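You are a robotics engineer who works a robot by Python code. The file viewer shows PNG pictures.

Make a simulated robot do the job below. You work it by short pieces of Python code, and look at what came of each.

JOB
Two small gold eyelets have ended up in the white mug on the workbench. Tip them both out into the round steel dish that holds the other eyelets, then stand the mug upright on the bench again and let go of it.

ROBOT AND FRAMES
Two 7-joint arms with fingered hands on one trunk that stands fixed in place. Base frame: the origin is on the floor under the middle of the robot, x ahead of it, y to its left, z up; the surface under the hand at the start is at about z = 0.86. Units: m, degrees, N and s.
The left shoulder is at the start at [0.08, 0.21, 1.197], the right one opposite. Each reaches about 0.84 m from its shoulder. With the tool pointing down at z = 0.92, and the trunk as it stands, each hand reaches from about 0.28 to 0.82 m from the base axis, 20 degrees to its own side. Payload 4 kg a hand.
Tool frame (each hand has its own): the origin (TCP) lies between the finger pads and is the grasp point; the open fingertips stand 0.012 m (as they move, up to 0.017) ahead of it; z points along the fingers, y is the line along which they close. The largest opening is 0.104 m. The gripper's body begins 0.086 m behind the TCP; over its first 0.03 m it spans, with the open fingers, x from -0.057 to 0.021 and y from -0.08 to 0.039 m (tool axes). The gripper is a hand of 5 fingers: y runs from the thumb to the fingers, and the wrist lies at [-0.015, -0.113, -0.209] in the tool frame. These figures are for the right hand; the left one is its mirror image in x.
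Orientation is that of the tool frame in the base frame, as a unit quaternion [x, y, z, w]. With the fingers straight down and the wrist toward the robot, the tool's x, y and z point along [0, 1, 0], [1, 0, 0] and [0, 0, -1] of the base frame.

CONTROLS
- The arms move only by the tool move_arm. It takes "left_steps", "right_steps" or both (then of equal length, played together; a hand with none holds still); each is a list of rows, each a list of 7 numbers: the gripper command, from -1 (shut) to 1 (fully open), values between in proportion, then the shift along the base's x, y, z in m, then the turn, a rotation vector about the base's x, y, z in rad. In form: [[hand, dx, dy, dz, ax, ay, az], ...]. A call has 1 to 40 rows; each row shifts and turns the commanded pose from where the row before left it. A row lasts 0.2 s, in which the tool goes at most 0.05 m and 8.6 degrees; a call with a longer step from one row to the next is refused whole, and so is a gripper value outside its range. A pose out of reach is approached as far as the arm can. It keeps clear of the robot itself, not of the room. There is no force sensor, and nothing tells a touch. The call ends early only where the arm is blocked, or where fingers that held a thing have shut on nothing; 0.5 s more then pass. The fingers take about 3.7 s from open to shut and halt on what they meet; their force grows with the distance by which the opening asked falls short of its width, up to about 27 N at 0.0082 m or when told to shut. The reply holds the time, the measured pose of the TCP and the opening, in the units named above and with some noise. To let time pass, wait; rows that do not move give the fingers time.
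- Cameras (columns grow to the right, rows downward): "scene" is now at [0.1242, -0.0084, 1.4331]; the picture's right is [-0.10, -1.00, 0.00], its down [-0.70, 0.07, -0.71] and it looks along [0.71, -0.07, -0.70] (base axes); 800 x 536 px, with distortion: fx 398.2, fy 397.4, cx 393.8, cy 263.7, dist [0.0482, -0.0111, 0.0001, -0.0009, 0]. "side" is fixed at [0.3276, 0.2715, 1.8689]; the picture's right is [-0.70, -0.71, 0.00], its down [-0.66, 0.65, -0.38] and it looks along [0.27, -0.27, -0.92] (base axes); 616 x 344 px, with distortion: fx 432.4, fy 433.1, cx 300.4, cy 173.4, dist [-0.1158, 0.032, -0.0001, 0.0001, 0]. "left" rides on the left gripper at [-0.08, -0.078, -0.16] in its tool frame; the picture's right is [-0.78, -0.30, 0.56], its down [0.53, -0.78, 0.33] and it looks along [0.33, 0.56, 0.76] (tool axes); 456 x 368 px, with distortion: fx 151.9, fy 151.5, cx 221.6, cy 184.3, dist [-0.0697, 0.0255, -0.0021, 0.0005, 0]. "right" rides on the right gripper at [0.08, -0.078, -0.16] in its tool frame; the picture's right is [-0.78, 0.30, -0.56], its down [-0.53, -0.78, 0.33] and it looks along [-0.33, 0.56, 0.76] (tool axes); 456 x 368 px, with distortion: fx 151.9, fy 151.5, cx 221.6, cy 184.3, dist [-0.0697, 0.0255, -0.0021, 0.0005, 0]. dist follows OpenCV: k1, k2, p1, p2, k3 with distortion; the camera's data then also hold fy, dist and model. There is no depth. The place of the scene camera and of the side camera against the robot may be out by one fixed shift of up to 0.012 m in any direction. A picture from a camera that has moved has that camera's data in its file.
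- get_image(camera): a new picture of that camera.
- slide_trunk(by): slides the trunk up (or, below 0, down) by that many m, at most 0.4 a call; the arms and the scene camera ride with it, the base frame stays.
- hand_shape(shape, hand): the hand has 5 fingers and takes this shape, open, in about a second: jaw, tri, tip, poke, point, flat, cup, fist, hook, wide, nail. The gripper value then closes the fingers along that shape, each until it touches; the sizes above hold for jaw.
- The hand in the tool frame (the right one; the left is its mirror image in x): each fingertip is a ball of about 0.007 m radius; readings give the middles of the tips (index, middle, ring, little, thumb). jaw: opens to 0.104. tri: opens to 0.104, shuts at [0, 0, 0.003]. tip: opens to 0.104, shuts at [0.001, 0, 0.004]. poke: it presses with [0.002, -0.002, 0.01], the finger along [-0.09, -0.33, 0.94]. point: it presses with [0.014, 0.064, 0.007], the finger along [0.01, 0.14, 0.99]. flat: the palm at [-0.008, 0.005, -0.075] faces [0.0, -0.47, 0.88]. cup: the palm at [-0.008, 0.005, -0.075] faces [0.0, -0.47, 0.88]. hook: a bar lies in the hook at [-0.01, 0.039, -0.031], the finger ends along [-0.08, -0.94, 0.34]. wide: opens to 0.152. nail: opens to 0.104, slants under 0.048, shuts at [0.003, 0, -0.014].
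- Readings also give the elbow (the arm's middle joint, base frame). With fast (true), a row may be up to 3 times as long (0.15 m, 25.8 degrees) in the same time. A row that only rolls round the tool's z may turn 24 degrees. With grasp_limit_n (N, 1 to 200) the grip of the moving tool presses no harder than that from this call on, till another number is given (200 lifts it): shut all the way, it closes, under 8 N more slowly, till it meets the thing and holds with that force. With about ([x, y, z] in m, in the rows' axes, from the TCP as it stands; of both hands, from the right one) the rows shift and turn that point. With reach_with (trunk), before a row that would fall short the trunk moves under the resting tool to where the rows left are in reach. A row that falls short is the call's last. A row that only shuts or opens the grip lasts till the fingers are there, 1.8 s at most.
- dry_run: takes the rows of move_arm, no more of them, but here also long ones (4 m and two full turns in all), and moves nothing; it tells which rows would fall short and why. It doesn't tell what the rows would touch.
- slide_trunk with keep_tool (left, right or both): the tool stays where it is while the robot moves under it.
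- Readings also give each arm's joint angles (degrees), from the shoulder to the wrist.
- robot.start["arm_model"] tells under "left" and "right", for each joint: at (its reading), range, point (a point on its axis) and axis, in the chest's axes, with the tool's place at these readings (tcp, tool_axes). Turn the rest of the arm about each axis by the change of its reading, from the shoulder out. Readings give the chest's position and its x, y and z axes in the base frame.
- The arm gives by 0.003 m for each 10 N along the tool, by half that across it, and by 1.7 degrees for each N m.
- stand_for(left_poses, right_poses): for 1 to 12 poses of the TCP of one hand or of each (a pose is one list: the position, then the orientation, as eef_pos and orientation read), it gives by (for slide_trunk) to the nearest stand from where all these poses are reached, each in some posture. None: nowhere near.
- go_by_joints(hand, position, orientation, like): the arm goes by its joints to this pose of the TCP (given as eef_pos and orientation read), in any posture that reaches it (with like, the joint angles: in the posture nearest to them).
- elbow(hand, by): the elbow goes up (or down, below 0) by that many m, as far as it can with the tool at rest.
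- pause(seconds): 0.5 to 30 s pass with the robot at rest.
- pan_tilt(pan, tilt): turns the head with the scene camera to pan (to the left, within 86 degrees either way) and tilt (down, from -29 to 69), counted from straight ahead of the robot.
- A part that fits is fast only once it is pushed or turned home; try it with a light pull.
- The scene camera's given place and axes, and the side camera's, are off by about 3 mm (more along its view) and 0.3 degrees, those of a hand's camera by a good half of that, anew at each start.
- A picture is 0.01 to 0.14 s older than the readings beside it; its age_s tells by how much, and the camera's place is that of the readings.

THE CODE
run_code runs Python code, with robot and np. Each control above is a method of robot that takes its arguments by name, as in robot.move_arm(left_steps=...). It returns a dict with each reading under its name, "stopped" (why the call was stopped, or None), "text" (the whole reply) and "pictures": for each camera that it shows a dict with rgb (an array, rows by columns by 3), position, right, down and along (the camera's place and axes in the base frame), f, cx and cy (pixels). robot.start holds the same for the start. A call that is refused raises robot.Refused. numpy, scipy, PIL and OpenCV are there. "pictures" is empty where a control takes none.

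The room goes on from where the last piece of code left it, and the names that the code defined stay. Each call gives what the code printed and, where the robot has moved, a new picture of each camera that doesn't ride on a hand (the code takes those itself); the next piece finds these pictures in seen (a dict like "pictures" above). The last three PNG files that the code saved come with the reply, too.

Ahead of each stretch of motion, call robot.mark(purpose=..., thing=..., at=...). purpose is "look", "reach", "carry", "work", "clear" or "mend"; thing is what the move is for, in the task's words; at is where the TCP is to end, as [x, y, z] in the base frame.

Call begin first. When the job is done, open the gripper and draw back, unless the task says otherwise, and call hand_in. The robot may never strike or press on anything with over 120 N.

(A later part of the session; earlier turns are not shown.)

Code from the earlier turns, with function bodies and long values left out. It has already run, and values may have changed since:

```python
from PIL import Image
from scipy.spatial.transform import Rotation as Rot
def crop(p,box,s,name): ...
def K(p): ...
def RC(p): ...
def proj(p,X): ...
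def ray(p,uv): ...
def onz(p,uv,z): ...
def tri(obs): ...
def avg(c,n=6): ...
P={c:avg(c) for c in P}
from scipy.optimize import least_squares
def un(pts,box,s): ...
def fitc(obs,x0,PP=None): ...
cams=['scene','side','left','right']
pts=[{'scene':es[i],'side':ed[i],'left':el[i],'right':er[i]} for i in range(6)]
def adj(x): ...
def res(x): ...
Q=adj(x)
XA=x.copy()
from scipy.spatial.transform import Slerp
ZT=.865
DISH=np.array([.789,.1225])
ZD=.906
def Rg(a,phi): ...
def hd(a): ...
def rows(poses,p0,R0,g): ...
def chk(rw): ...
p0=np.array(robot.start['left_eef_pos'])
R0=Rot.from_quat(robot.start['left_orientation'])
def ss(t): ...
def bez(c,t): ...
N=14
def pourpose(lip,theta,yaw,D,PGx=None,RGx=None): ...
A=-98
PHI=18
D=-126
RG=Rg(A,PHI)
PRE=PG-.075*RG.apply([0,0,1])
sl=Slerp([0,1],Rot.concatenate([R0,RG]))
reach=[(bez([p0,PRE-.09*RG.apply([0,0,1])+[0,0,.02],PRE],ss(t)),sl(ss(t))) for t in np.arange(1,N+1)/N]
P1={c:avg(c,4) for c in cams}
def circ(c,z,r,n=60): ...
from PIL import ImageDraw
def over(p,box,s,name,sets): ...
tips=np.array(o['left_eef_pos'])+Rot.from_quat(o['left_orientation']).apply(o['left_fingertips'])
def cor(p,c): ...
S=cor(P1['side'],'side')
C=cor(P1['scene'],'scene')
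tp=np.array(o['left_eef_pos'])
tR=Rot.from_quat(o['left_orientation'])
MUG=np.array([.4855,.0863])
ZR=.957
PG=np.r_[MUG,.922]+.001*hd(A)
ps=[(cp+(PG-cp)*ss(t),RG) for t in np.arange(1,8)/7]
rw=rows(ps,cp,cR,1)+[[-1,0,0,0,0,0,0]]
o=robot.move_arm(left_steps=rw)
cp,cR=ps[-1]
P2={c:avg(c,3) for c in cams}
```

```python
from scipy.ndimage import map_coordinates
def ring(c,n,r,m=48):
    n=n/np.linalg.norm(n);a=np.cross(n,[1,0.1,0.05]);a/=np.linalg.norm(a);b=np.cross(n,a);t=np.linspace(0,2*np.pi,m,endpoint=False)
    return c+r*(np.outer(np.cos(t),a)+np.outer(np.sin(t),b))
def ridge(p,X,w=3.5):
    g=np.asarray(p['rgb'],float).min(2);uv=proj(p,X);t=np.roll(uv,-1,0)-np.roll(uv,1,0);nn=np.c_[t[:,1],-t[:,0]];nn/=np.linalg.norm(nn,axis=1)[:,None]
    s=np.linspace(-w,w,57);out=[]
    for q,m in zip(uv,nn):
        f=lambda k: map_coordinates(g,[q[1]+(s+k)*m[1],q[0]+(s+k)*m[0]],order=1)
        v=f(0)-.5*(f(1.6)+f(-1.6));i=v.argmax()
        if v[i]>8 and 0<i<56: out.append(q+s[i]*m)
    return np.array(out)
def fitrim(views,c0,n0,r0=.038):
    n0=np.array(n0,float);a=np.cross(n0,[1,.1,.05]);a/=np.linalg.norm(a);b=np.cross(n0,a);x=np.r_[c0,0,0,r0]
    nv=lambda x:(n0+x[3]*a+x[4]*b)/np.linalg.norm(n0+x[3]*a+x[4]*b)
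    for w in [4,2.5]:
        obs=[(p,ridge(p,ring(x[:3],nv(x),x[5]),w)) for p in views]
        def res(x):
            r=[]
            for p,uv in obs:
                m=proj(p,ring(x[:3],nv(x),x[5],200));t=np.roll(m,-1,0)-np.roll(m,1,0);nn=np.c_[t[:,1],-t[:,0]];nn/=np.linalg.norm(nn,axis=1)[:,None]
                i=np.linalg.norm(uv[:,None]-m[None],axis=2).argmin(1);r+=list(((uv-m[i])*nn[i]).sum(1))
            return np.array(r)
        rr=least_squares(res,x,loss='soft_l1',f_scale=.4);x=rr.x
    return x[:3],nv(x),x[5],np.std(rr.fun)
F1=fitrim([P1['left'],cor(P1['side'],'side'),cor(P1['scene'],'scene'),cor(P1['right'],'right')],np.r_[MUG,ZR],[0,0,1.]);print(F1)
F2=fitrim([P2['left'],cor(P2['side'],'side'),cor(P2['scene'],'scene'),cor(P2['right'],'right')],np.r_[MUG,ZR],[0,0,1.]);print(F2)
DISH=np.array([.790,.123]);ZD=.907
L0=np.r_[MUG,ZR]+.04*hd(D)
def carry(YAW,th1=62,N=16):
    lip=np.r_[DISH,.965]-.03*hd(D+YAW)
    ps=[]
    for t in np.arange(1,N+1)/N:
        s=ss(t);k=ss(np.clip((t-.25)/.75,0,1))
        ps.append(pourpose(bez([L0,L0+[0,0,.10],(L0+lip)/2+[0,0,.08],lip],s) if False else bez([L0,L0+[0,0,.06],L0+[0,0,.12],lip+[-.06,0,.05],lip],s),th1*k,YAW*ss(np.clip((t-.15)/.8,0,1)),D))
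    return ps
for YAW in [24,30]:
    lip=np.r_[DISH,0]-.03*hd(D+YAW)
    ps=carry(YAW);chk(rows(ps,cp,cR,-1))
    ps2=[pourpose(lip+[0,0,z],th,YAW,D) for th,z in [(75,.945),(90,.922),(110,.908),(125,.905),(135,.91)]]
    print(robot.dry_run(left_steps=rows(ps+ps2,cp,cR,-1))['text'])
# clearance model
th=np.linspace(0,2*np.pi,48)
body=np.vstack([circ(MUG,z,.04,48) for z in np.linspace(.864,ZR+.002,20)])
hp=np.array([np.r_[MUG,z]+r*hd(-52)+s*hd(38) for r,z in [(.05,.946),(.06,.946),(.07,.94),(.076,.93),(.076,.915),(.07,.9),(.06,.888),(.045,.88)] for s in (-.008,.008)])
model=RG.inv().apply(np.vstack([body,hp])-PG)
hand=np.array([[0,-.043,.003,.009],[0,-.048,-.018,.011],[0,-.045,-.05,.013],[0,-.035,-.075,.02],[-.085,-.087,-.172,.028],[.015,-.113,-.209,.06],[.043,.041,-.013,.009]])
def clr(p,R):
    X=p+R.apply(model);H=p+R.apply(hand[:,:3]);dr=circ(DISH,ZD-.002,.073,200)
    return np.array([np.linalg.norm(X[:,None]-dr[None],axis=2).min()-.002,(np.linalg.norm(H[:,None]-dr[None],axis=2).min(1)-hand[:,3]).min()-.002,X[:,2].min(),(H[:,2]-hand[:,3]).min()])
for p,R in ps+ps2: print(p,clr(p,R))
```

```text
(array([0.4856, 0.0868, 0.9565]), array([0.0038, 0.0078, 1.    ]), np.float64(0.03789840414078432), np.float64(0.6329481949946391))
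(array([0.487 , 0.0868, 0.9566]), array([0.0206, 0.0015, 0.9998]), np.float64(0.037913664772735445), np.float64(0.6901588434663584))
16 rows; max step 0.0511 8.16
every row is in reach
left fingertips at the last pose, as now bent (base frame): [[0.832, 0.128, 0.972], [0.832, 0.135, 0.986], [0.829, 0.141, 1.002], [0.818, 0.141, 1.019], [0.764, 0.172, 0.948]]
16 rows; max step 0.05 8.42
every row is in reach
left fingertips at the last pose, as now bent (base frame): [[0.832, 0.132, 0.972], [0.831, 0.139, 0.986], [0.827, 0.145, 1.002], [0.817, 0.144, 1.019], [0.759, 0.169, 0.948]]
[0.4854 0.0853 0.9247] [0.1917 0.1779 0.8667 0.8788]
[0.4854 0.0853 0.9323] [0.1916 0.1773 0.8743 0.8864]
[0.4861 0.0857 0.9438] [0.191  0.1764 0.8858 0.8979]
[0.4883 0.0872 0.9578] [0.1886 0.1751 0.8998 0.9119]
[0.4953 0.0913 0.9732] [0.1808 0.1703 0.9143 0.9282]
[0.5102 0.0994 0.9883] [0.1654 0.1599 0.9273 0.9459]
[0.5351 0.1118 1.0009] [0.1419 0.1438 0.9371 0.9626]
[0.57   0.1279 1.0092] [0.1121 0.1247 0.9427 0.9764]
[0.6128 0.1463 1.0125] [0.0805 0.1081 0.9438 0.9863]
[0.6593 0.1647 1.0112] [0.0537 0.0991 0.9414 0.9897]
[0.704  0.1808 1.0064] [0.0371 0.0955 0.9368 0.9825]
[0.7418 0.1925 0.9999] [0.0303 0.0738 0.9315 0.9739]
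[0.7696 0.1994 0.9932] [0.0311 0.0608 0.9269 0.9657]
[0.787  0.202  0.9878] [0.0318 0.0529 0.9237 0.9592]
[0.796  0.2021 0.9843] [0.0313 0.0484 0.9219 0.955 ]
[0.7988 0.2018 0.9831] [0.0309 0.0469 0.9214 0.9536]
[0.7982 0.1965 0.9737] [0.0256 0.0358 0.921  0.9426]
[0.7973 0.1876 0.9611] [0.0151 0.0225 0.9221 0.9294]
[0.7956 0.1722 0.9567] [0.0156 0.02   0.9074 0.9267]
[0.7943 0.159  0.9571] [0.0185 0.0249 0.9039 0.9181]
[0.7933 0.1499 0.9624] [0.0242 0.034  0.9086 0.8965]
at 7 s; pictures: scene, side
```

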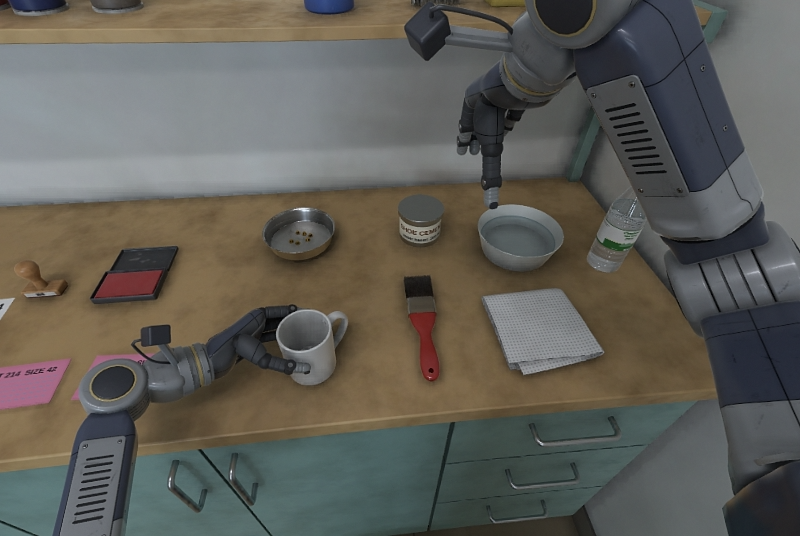

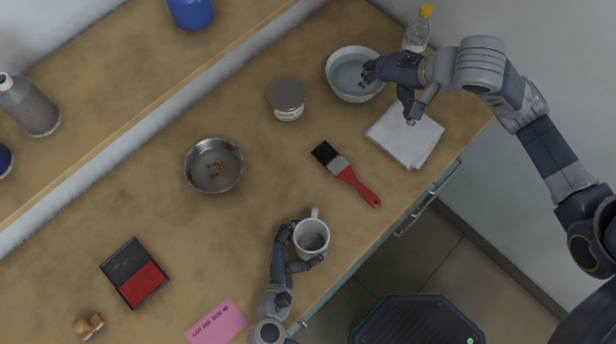

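```python
YAW=27
psC=carry(YAW,58,20);rw=rows(psC,cp,cR,-1);chk(rw)
tp=np.array(o['left_eef_pos']);tR=Rot.from_quat(o['left_orientation'])
cT=tR.inv().apply(F2[0]-tp);nT=tR.inv().apply(F2[1]);print(cT,nT)
robot.mark(purpose="carry",thing="white mug with the two eyelets, to the steel dish",at=psC[-1][0].tolist())
o=robot.move_arm(left_steps=rw);print(o['text']);cp,cR=psC[-1]
def look(n=3):
    PP={c:avg(c,n) for c in cams}
    for c in ['scene','side','right']: PP[c]=cor(PP[c],c)
    return PP
P3=look()
tp=np.array(o['left_eef_pos']);tR=Rot.from_quat(o['left_orientation'])
rg=ring(tp+tR.apply(cT),tR.apply(nT),.038)
over(P3['left'],(150,120,350,320),5,'a.png',[rg,circ(DISH,ZD,.075)])
over(P3['side'],(140,110,280,250),7,'b.png',[rg,circ(DISH,ZD,.075)])
over(P3['right'],(30,20,190,160),6,'c.png',[rg,circ(DISH,ZD,.075)])
```

```text
20 rows; max step 0.0403 6.28
[-0.0311  0.0018 -0.0122] [-0.9494  0.0175 -0.3136]
clock: 12.2
left_eef_pos: [0.804, 0.2011, 0.9798]
left_orientation: [0.667, 0.702, 0.053, 0.243]
left_grip_width: 0.0698
left_shape: jaw
left_fingertips: [[-0.006, 0.0424, 0.004], [0.0113, 0.0436, 0.0048], [0.0273, 0.0437, 0.0003], [0.0429, 0.0407, -0.0134], [0.0007, -0.0417, 0.0037]]
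left_joint angles: [21.8, 65.0, -47.4, 45.8, 40.0, -35.5, 20.4]
left_elbow: [0.3199, 0.322, 1.0615]
right_eef_pos: [0.5325, -0.1518, 1.1812]
right_orientation: [0.707, 0.707, 0.0, -0.001]
right_grip_width: 0.1041
right_shape: jaw
right_fingertips: [[0.0059, 0.058, 0.0028], [-0.0108, 0.0593, 0.0046], [-0.0281, 0.0592, 0.0003], [-0.0438, 0.0572, -0.019], [-0.0003, -0.0588, 0.0021]]
right_joint angles: [25.1, 86.3, -40.4, 91.9, 49.7, -115.7, 40.0]
right_elbow: [0.347, -0.3457, 1.1635]
left joints allow a turn about the tool's z of: [10.0, -70.0]
trunk travel left (down, up): [-0.572, 0.268]
chest position: [0.0052, 0.0006, 1.1978]
chest axes: [[1.0, 0.0, -0.004], [0.0, 1.0, -0.0002], [0.004, 0.0002, 1.0]]
head pan, tilt: [-5.6, 44.3]
at 12 s; pictures: scene, side, a.png, b.png, c.png
```

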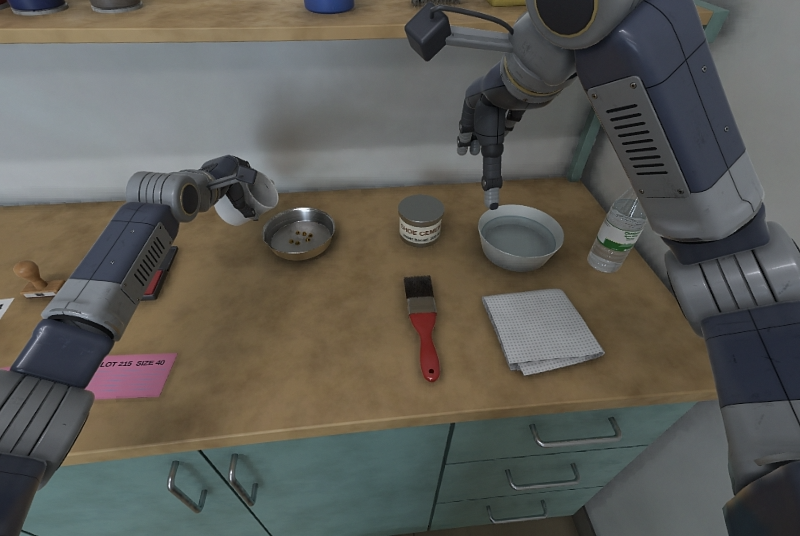

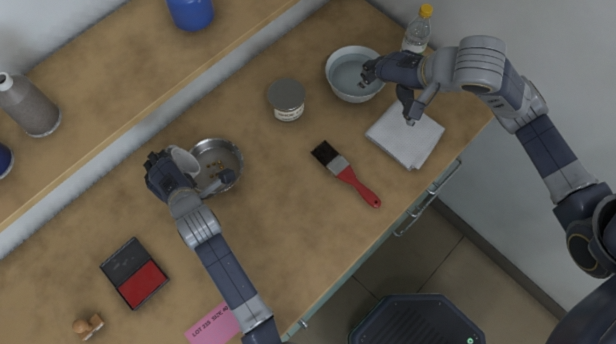

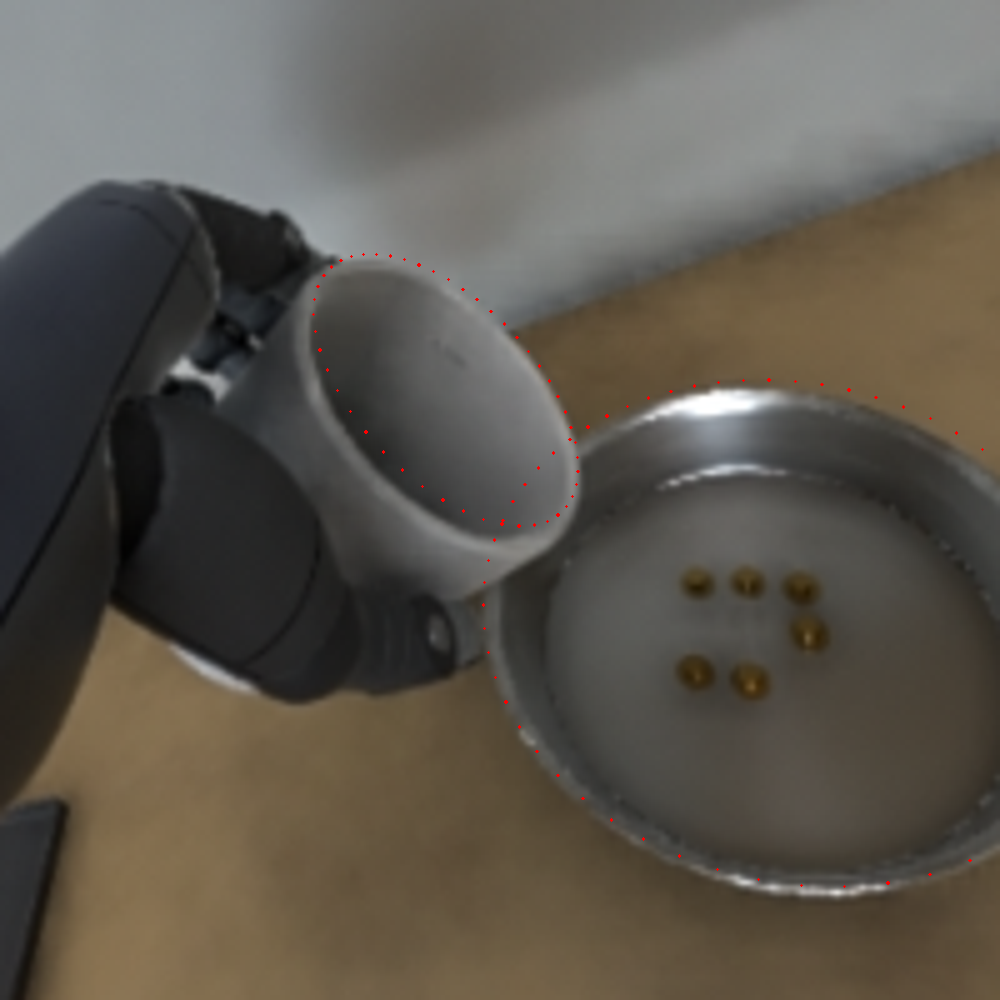

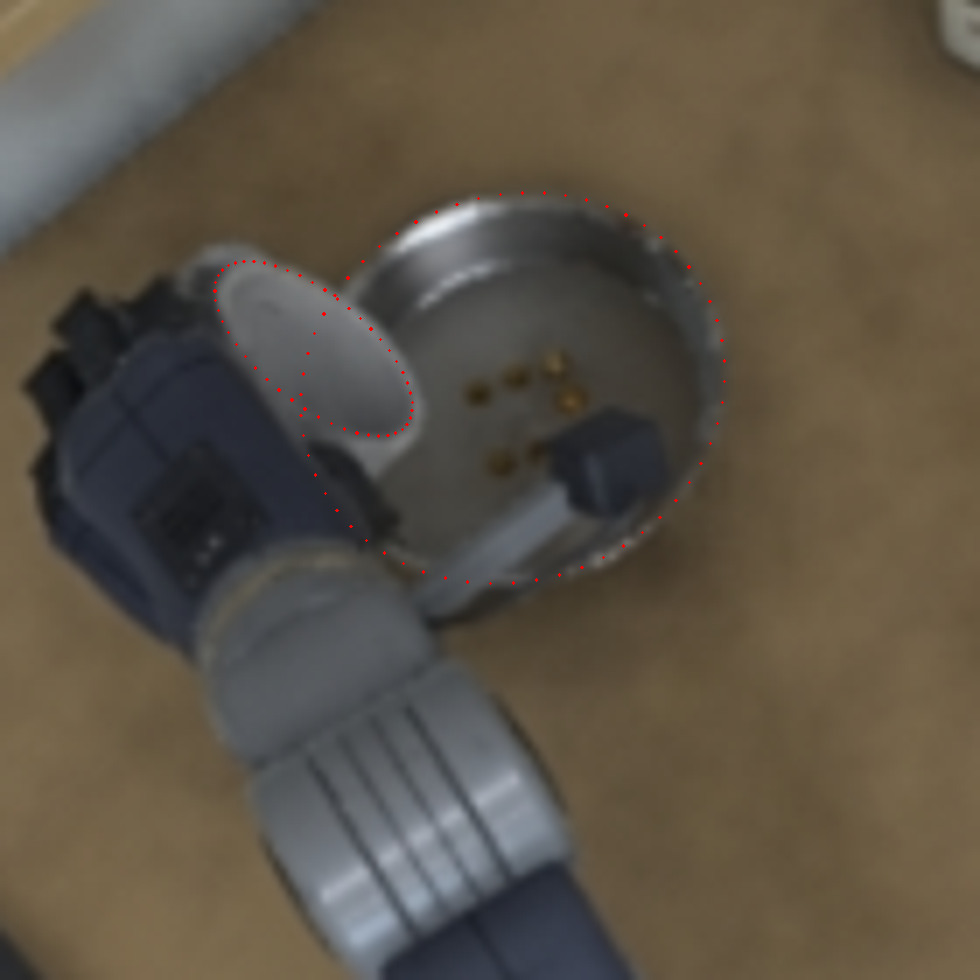

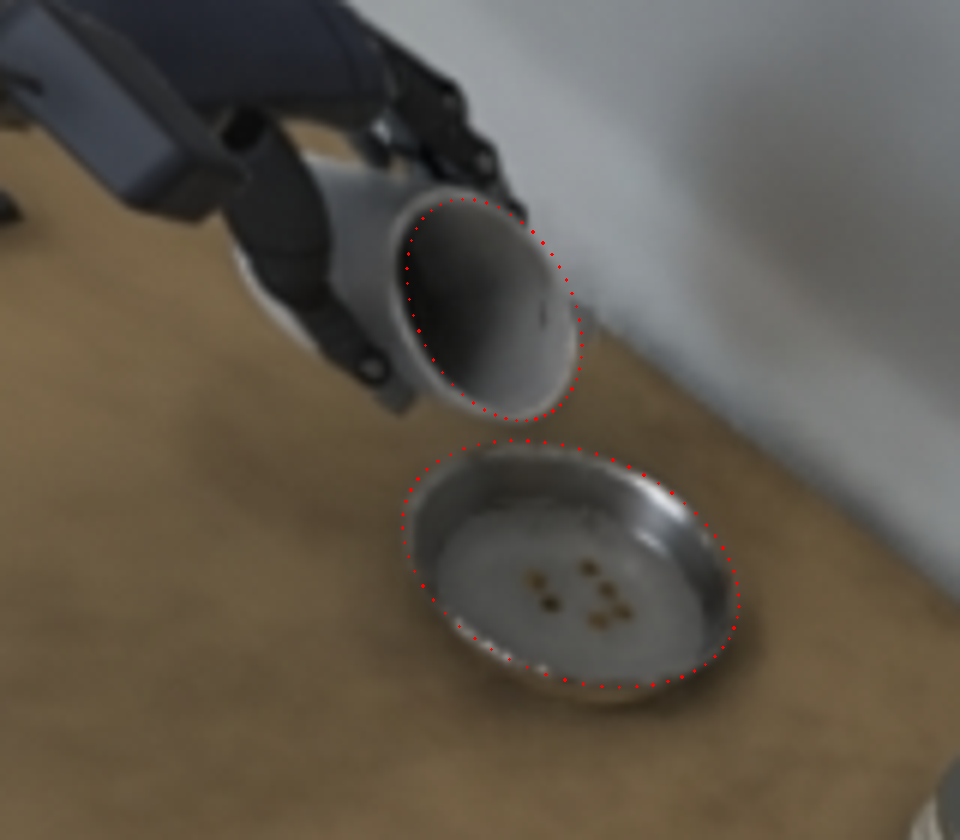

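```python
print(cp,tp,np.degrees((tR*cR.inv()).as_rotvec()))
print('cam in tool', cR.inv().apply(P3['left']['position']-cp), RG.inv().apply(P2['left']['position']-PG))
F3=fitrim([P3[c] for c in cams],tp+tR.apply(cT),tR.apply(nT));print(F3,tp+tR.apply(cT),tR.apply(nT))
r_=ring(F3[0],F3[1],.04,200);print('lip',r_[r_[:,2].argmin()],'plan',np.r_[DISH,.965]-.03*hd(D+YAW))
e3=un([(696,583),(747,583),(802,588),(809,634),(750,681),(695,672)],(150,120),5)
for i in range(6): print(tri([(P3['left'],e3[i])]+[(Q[c],pts[i][c]) for c in cams]))
lipxy=np.r_[DISH-[.002,0],0]-.028*hd(D+YAW)
ths=[61,66,72,78,83,87,91,94,97,100,103,106,109,112,115,118,121,123,124]
zs=np.interp(ths,[58,75,90,100,110,124],[.965,.942,.919,.910,.904,.901])
lip0=np.r_[DISH,0]-.03*hd(D+YAW)
psP=[pourpose(lip0+(lipxy-lip0)*min(1,(t-58)/30)+[0,0,z],t,YAW,D) for t,z in zip(ths,zs)]
rwP=rows(psP,cp,cR,-1);chk(rwP)
for t,(p,R) in zip(ths,psP): print(t,p,clr(p,R))
print(robot.dry_run(left_steps=rwP)['text'])
im=np.hstack([np.asarray(crop(PP['left'],(180,150,290,270),6,'a.png')) for PP in (P2,P3)]);Image.fromarray(im).save('a.png')
```

```text
[0.803  0.2023 0.9796] [0.804  0.2011 0.9798] [ 0.1192 -0.025  -0.1613]
cam in tool [-0.0802 -0.0788 -0.1606] [-0.0815 -0.0773 -0.1592]
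(array([0.7944, 0.1757, 1.0028]), array([-0.1526, -0.8361,  0.527 ]), np.float64(0.03764327155463257), np.float64(0.649636186549012)) [0.8004 0.1744 0.9996] [-0.1212 -0.8337  0.5387]
lip [0.7908 0.155  0.9688] plan [0.7947 0.1526 0.965 ]
(array([0.8075, 0.1313, 0.8818]), [array([ 0.9, -0.9]), array([-0.1,  0. ]), array([-0.4,  0.4]), array([0.2, 0.3]), array([-0. , -0.2])])
(array([0.8024, 0.1172, 0.8813]), [array([ 1.1, -0.8]), array([-0. ,  0.3]), array([-0.3, -0. ]), array([-0.1,  0.2]), array([-0.2, -0.2])])
(array([0.7968, 0.1038, 0.8803]), [array([ 0.7, -1. ]), array([-0.1,  0.4]), array([-0.1,  0.5]), array([-0.1, -0.1]), array([ 0.1, -0. ])])
(array([0.7824, 0.1089, 0.8808]), [array([ 0.8, -1. ]), array([-0.2,  0.1]), array([-0.2,  0.1]), array([0.1, 0.3]), array([-0. , -0.1])])
(array([0.7742, 0.1296, 0.8807]), [array([ 0.8, -1.1]), array([-0.1,  0. ]), array([-0.1,  0.5]), array([0. , 0.1]), array([-0. , -0.1])])
(array([0.7809, 0.1426, 0.8804]), [array([ 0.8, -1. ]), array([0. , 0.1]), array([0. , 0.4]), array([-0.2,  0.1]), array([-0.1, -0.1])])
19 rows; max step 0.0054 6.0
61 [0.8027 0.2013 0.9782] [0.0261 0.0421 0.9159 0.9489]
66 [0.802  0.1993 0.9757] [0.0253 0.0388 0.9164 0.9456]
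72 [0.8012 0.1965 0.9724] [0.0236 0.0348 0.9174 0.9416]
78 [0.8002 0.1931 0.9684] [0.0206 0.0302 0.9181 0.937 ]
83 [0.7994 0.1899 0.9643] [0.0172 0.0258 0.9185 0.9326]
87 [0.7987 0.1872 0.9608] [0.0144 0.0222 0.9188 0.9291]
91 [0.7982 0.1845 0.9578] [0.0121 0.0191 0.9181 0.9261]
94 [0.7979 0.1824 0.9569] [0.0117 0.0183 0.9153 0.9253]
97 [0.7975 0.1802 0.9558] [0.0113 0.0174 0.9125 0.9244]
100 [0.7972 0.1779 0.9546] [0.0109 0.0165 0.9097 0.9234]
103 [0.7968 0.1756 0.9542] [0.0114 0.0164 0.9078 0.9233]
106 [0.7964 0.1732 0.9536] [0.0119 0.0164 0.9059 0.9231]
109 [0.796  0.1707 0.953 ] [0.0124 0.0163 0.904  0.9228]
112 [0.7956 0.1682 0.953 ] [0.0137 0.0169 0.9029 0.9232]
115 [0.7952 0.1656 0.9532] [0.0149 0.018  0.9021 0.924 ]
118 [0.7948 0.163  0.9533] [0.0148 0.019  0.9014 0.9246]
121 [0.7944 0.1603 0.9532] [0.0146 0.0199 0.9007 0.9251]
123 [0.7941 0.1585 0.9531] [0.0144 0.0205 0.9002 0.9195]
124 [0.794  0.1576 0.953 ] [0.0143 0.0208 0.8999 0.9167]
every row is in reach
left fingertips at the last pose, as now bent (base frame): [[0.832, 0.139, 0.964], [0.832, 0.15, 0.977], [0.829, 0.158, 0.992], [0.818, 0.161, 1.009], [0.76, 0.176, 0.936]]
at 12 s; pictures: scene, side, a.png
```

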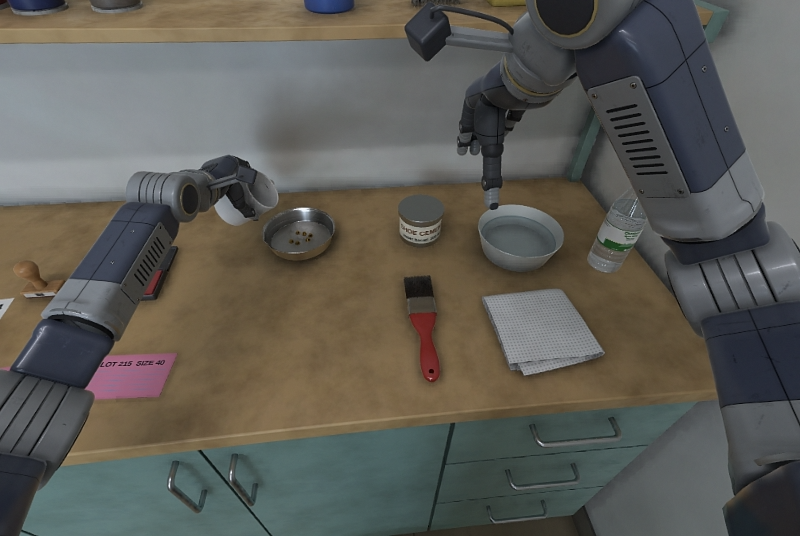

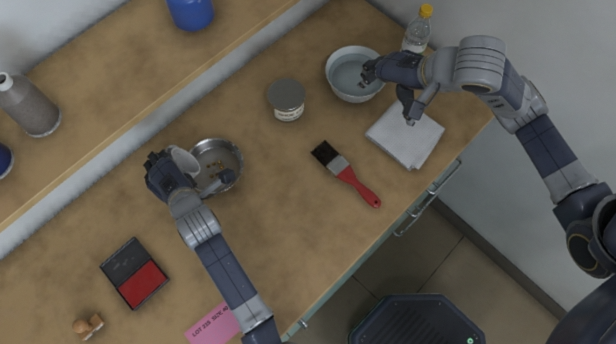

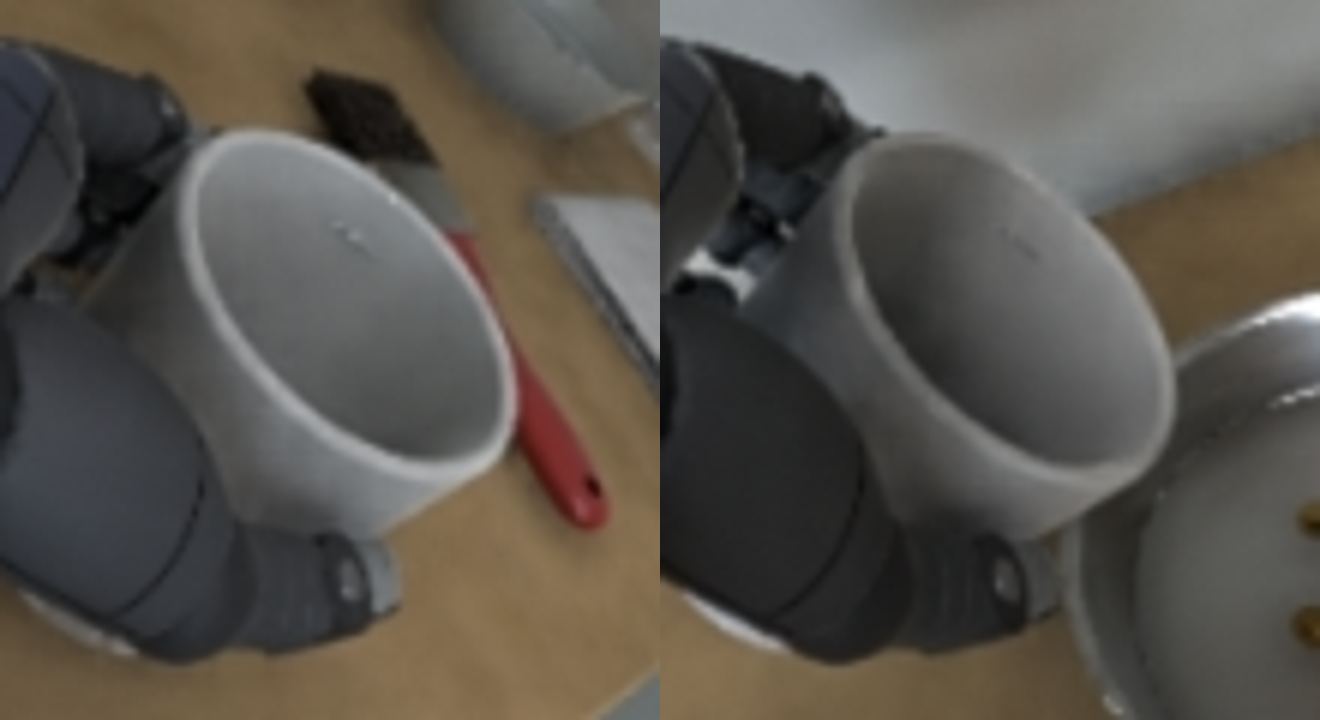

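```python
lipxy=np.r_[DISH,0]-.027*hd(D+YAW)
psP=[pourpose(lip0+(lipxy-lip0)*min(1,(t-58)/30)+[0,0,z],t,YAW,D) for t,z in zip(ths,zs)]
rwP=rows(psP,cp,cR,-1)
robot.mark(purpose="work",thing="tip the two eyelets from the white mug into the steel dish",at=psP[-1][0].tolist())
o=robot.move_arm(left_steps=rwP);print(o['text']);cp,cR=psP[-1]
P4=look()
crop(P4['left'],(170,130,350,310),6,'a.png')
crop(P4['side'],(150,110,290,250),7,'b.png')
crop(P4['right'],(60,50,180,160),8,'c.png')
```

```text
clock: 16.4
left_eef_pos: [0.7955, 0.1564, 0.9537]
left_orientation: [0.687, 0.538, 0.48, -0.094]
left_grip_width: 0.0699
left_shape: jaw
left_fingertips: [[-0.0046, 0.0429, 0.0041], [0.0113, 0.0436, 0.0048], [0.0274, 0.0438, 0.0007], [0.0429, 0.0407, -0.0134], [0.0007, -0.0417, 0.0037]]
left_joint angles: [6.2, 62.8, -68.3, 43.4, -25.4, -49.5, 38.6]
left_elbow: [0.3406, 0.2594, 1.0554]
right_eef_pos: [0.5311, -0.1523, 1.1816]
right_orientation: [0.707, 0.707, 0.0, -0.001]
right_grip_width: 0.1041
right_shape: jaw
right_fingertips: [[0.0059, 0.058, 0.0028], [-0.0108, 0.0593, 0.0046], [-0.0281, 0.0592, 0.0003], [-0.0438, 0.0572, -0.019], [-0.0003, -0.0588, 0.0021]]
right_joint angles: [25.1, 86.4, -40.4, 91.8, 49.8, -115.7, 40.0]
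right_elbow: [0.347, -0.3457, 1.1635]
left joints allow a turn about the tool's z of: [80.0, -40.0]
trunk travel left (down, up): [-0.572, 0.268]
chest position: [0.0054, 0.0003, 1.1971]
chest axes: [[1.0, 0.0, -0.004], [0.0, 1.0, 0.0003], [0.004, -0.0003, 1.0]]
head pan, tilt: [-5.6, 44.3]
at 16 s; pictures: scene, side, a.png, b.png, c.png
```

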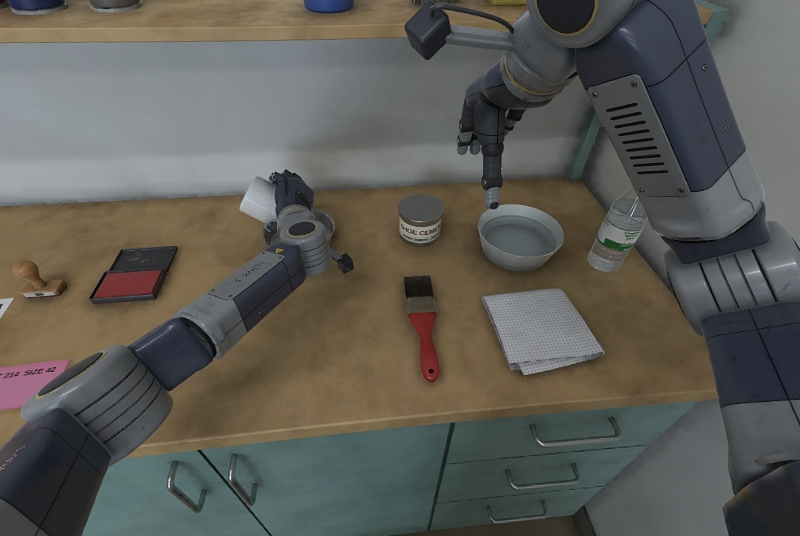

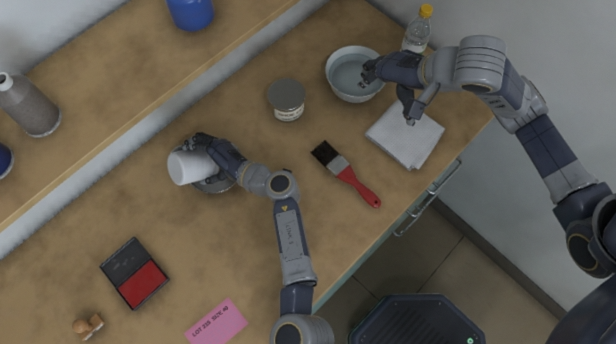

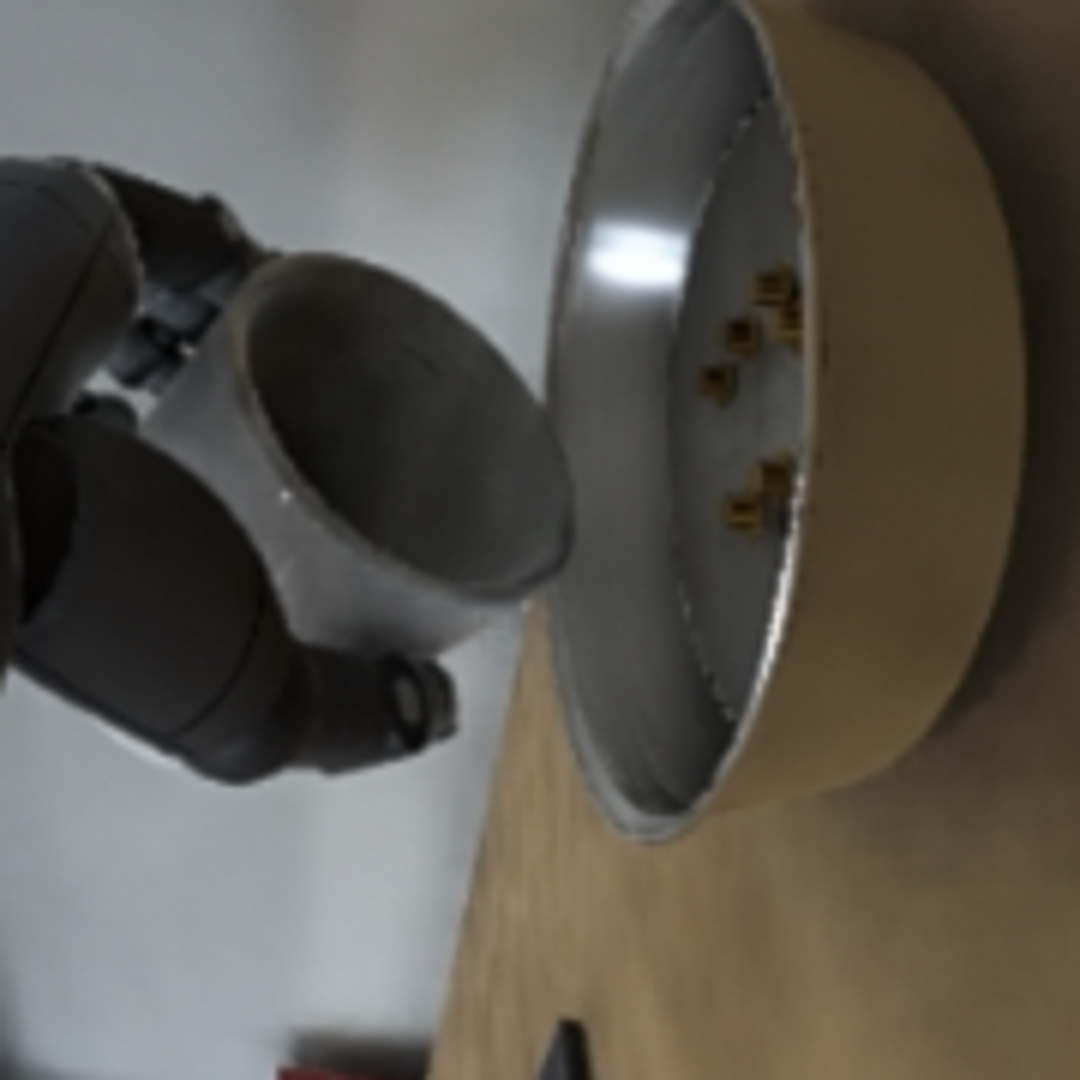

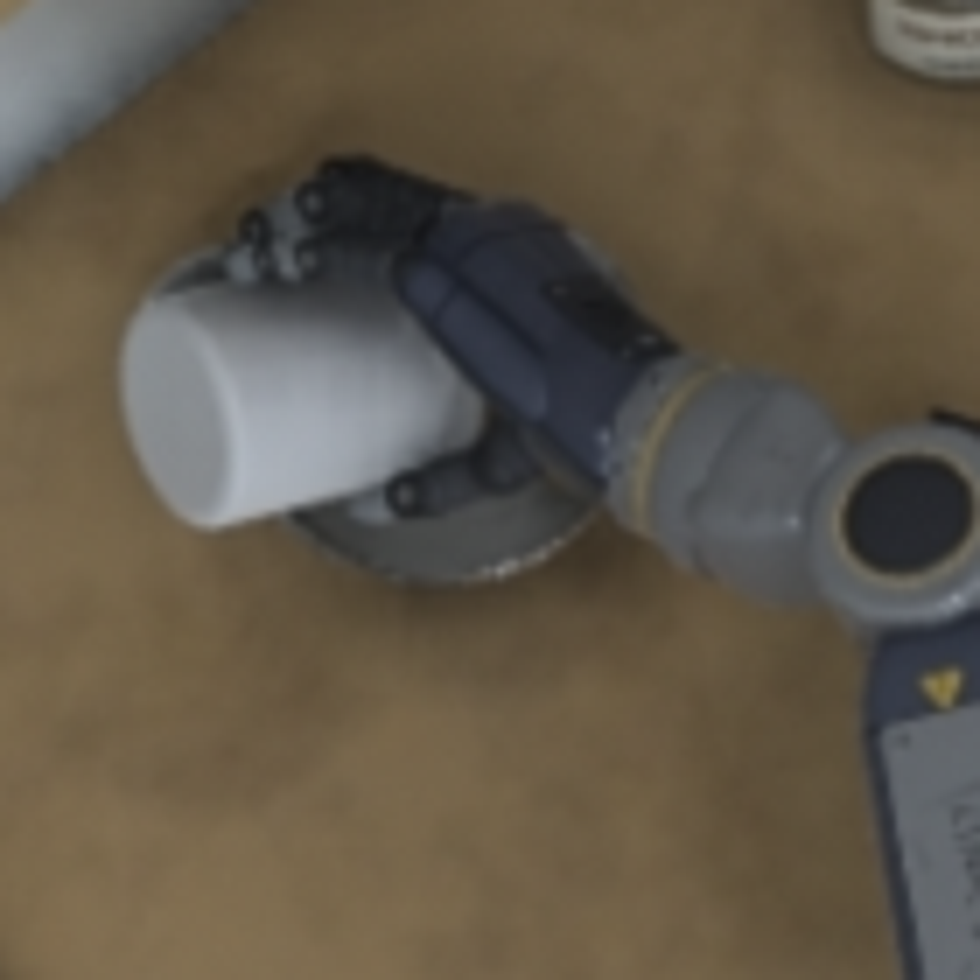

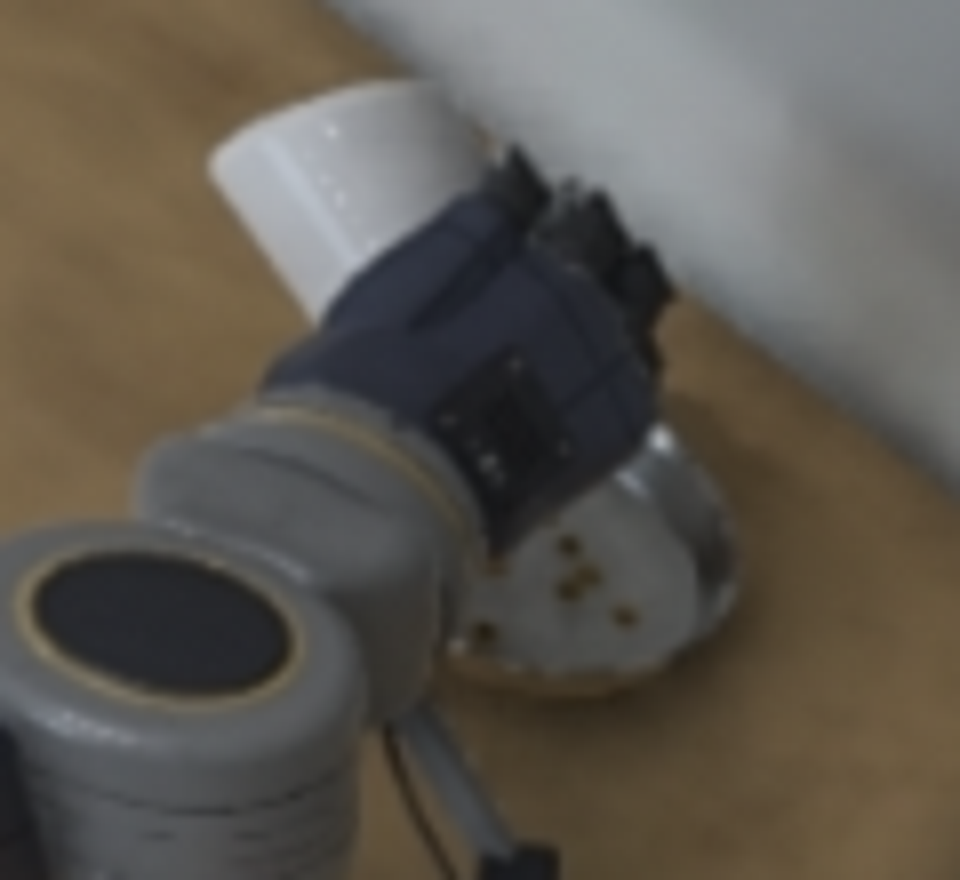

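```python
E6=XA[37:55].reshape(-1,3)
P4=look(6)
over(P4['right'],(105,100,160,145),18,'a.png',[E6])
print(onz(P4['right'],un([(625,617),(484,633)],(60,50),8),.881))
over(P4['left'],(250,120,350,280),6,'b.png',[E6])
```

```text
[[0.7859 0.0832 0.881 ]
 [0.7416 0.113  0.881 ]]
at 16 s; pictures: a.png, b.png
```

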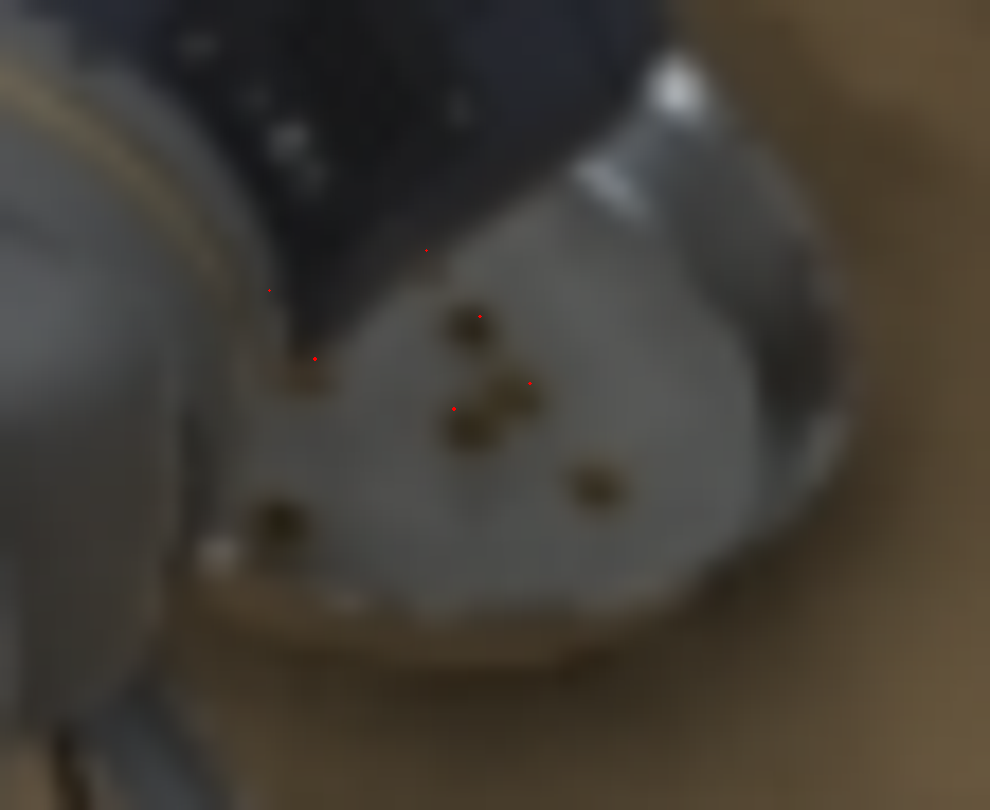

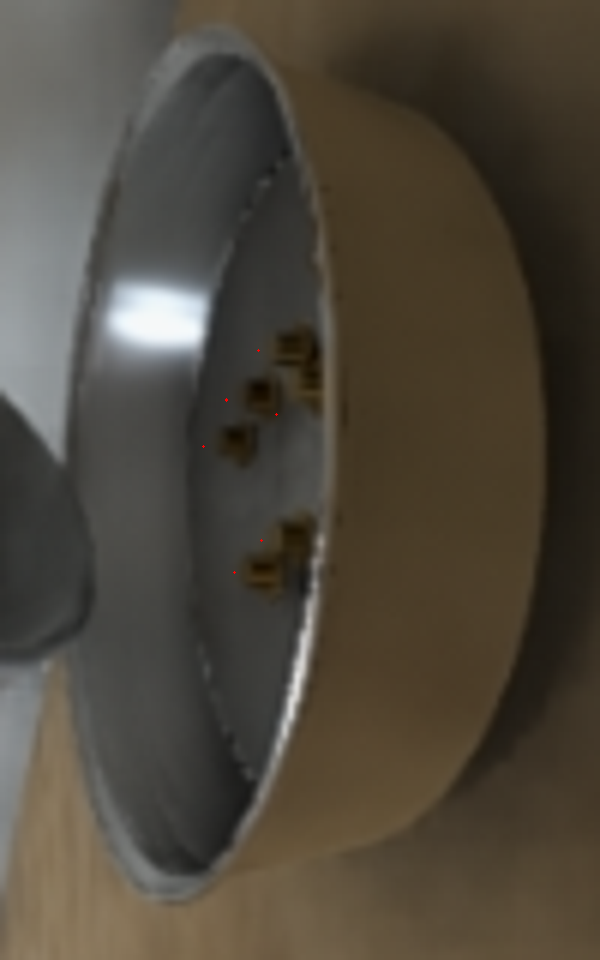

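```python
from scipy.interpolate import PchipInterpolator as PC
lp=lipxy+[0,0,.901]
N=30;k=np.arange(1,N+1)
thk=PC([-1,0,2,8,14,20,23,30],[124,124,115,70,28,3,0,0])(k)
sk=PC([0,3,8,14,20,24,30],[0,0,.10,.55,.94,1,1])(k)
zk=PC([-1,0,3,8,14,19,24,28,30,31],[.901,.901,.922,.976,1.012,1.012,.984,.961,ZR,ZR])(k)
psB=[pourpose(np.r_[(lp+(L0-lp)*s)[:2],z],t,YAW*(1-s),D) for t,s,z in zip(thk,sk,zk)]
rwB=rows(psB,cp,cR,-1);chk(rwB)
for t,(p,R) in zip(thk,psB): print(round(t),p,clr(p,R))
print(robot.dry_run(left_steps=rwB)['text'])
```

```text
30 rows; max step 0.0289 8.2
121 [0.7963 0.1595 0.9561] [0.0175 0.0232 0.9036 0.9281]
115 [0.7971 0.1646 0.9631] [0.0246 0.028  0.9121 0.9339]
109 [0.7979 0.1698 0.9704] [0.0291 0.0337 0.9214 0.9402]
102 [0.7971 0.175  0.9771] [0.0338 0.0392 0.9314 0.9461]
94 [0.7933 0.1795 0.9847] [0.0396 0.0461 0.9432 0.9531]
86 [0.7872 0.1828 0.9918] [0.0445 0.0531 0.9485 0.9601]
78 [0.7796 0.1847 0.9974] [0.0467 0.0594 0.9469 0.9661]
70 [0.7708 0.1853 1.0008] [0.0452 0.064  0.9443 0.9701]
63 [0.7574 0.1835 1.0027] [0.0403 0.0684 0.9413 0.9731]
55 [0.7368 0.1786 1.0042] [0.0356 0.0756 0.939  0.9761]
47 [0.7116 0.1711 1.005 ] [0.0343 0.0872 0.937  0.9787]
40 [0.6841 0.1621 1.0047] [0.0376 0.093  0.9353 0.9803]
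34 [0.6569 0.1525 1.003 ] [0.0458 0.089  0.9331 0.9806]
28 [0.6325 0.1434 0.9995] [0.0568 0.0876 0.9299 0.9776]
23 [0.609  0.1344 0.9948] [0.071  0.0905 0.9263 0.968 ]
18 [0.5836 0.1244 0.9904] [0.091  0.1003 0.9233 0.9589]
13 [0.5586 0.1145 0.9865] [0.114  0.1157 0.9213 0.9507]
9 [0.5357 0.1054 0.9832] [0.1372 0.1334 0.92   0.9439]
5 [0.5173 0.098  0.9807] [0.1568 0.1495 0.9194 0.9387]
3 [0.5054 0.0932 0.9771] [0.1698 0.1602 0.9171 0.9335]
2 [0.4978 0.0901 0.9709] [0.1781 0.1667 0.9119 0.9262]
0 [0.4913 0.0875 0.9632] [0.1853 0.1723 0.9049 0.9177]
0 [0.4869 0.0858 0.9555] [0.1901 0.176  0.8975 0.9097]
0 [0.4854 0.0853 0.949 ] [0.1917 0.1772 0.891  0.9031]
0 [0.4854 0.0853 0.9427] [0.1917 0.1771 0.8847 0.8969]
0 [0.4854 0.0853 0.9361] [0.1917 0.1772 0.8781 0.8902]
0 [0.4854 0.0853 0.9301] [0.1917 0.1775 0.8721 0.8842]
0 [0.4854 0.0853 0.926 ] [0.1917 0.1778 0.868  0.8801]
0 [0.4854 0.0853 0.9233] [0.1917 0.178  0.8653 0.8774]
0 [0.4854 0.0853 0.922 ] [0.1917 0.1781 0.864  0.8761]
every row is in reach
left fingertips at the last pose, as now bent (base frame): [[0.527, 0.074, 0.927], [0.528, 0.079, 0.911], [0.529, 0.086, 0.897], [0.529, 0.105, 0.886], [0.443, 0.088, 0.922]]
at 16 s; pictures: scene, side
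```

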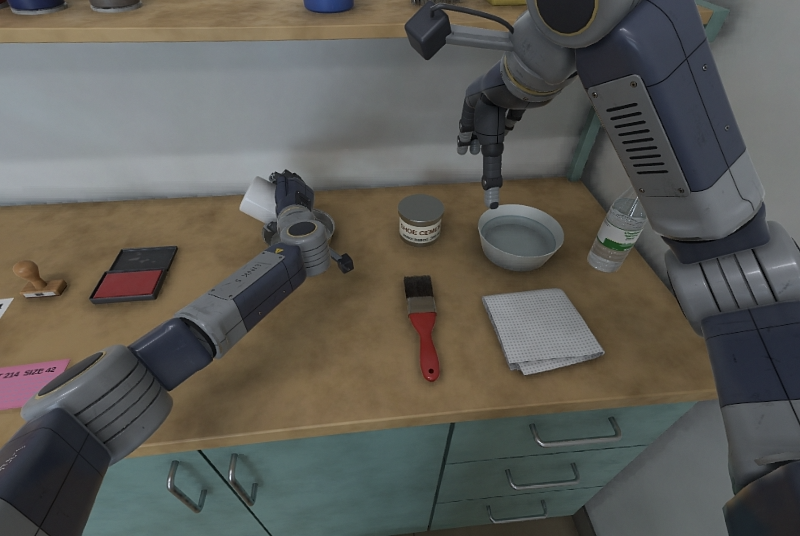

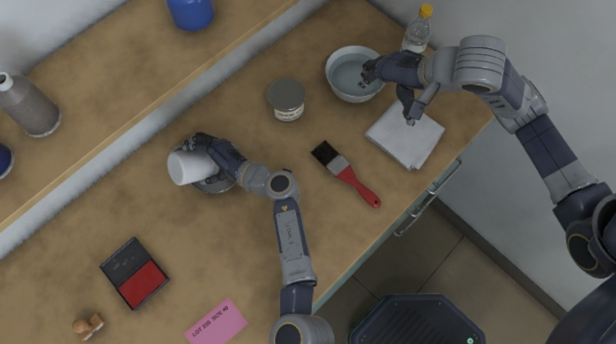

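```python
robot.mark(purpose="carry",thing="white mug, back upright on the bench",at=PG.tolist())
o=robot.move_arm(left_steps=rwB);print(o['text']);cp,cR=psB[-1]
P5=look(4)
print(fitrim([P5[c] for c in cams],np.r_[MUG,ZR],[0,0,1.]),F2)
over(P5['scene'],(230,190,370,400),5,'a.png',[circ(MUG,ZR,.04),circ(MUG,ZT,.038)])
crop(P5['side'],(170,120,350,280),6,'b.png')
im=np.hstack([np.asarray(crop(PP['left'],(180,150,290,270),6,'c.png')) for PP in (P2,P5)]);Image.fromarray(im).save('c.png')
```

```text
clock: 23.6
left_eef_pos: [0.4845, 0.0854, 0.9237]
left_orientation: [0.609, 0.532, -0.443, 0.387]
left_grip_width: 0.0688
left_shape: jaw
left_fingertips: [[-0.006, 0.0426, 0.0041], [0.0113, 0.0436, 0.0048], [0.0276, 0.0444, -0.0005], [0.0429, 0.0407, -0.0134], [0.0007, -0.0417, 0.0037]]
left_joint angles: [52.3, 14.7, -43.8, 89.6, 81.2, -70.7, 5.2]
left_elbow: [0.1059, 0.2664, 0.9034]
right_eef_pos: [0.5307, -0.1522, 1.1818]
right_orientation: [0.707, 0.707, 0.0, -0.001]
right_grip_width: 0.1041
right_shape: jaw
right_fingertips: [[0.0059, 0.058, 0.0028], [-0.0108, 0.0593, 0.0046], [-0.0281, 0.0592, 0.0003], [-0.0438, 0.0572, -0.019], [-0.0003, -0.0588, 0.0021]]
right_joint angles: [25.0, 86.4, -40.4, 91.6, 49.7, -115.5, 39.9]
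right_elbow: [0.347, -0.3457, 1.1635]
left joints allow a turn about the tool's z of: [100.0, -170.0]
trunk travel left (down, up): [-0.572, 0.268]
chest position: [0.0033, -0.0006, 1.1962]
chest axes: [[1.0, -0.0001, -0.0025], [0.0001, 1.0, 0.0002], [0.0025, -0.0002, 1.0]]
head pan, tilt: [-5.6, 44.3]
(array([0.4842, 0.0878, 0.9556]), array([0.0029, 0.0104, 0.9999]), np.float64(0.0381148716597978), np.float64(0.9411698077108743)) (array([0.487 , 0.0868, 0.9566]), array([0.0206, 0.0015, 0.9998]), np.float64(0.037913664772735445), np.float64(0.6901588434663584))
at 24 s; pictures: scene, side, a.png, b.png, c.png
```

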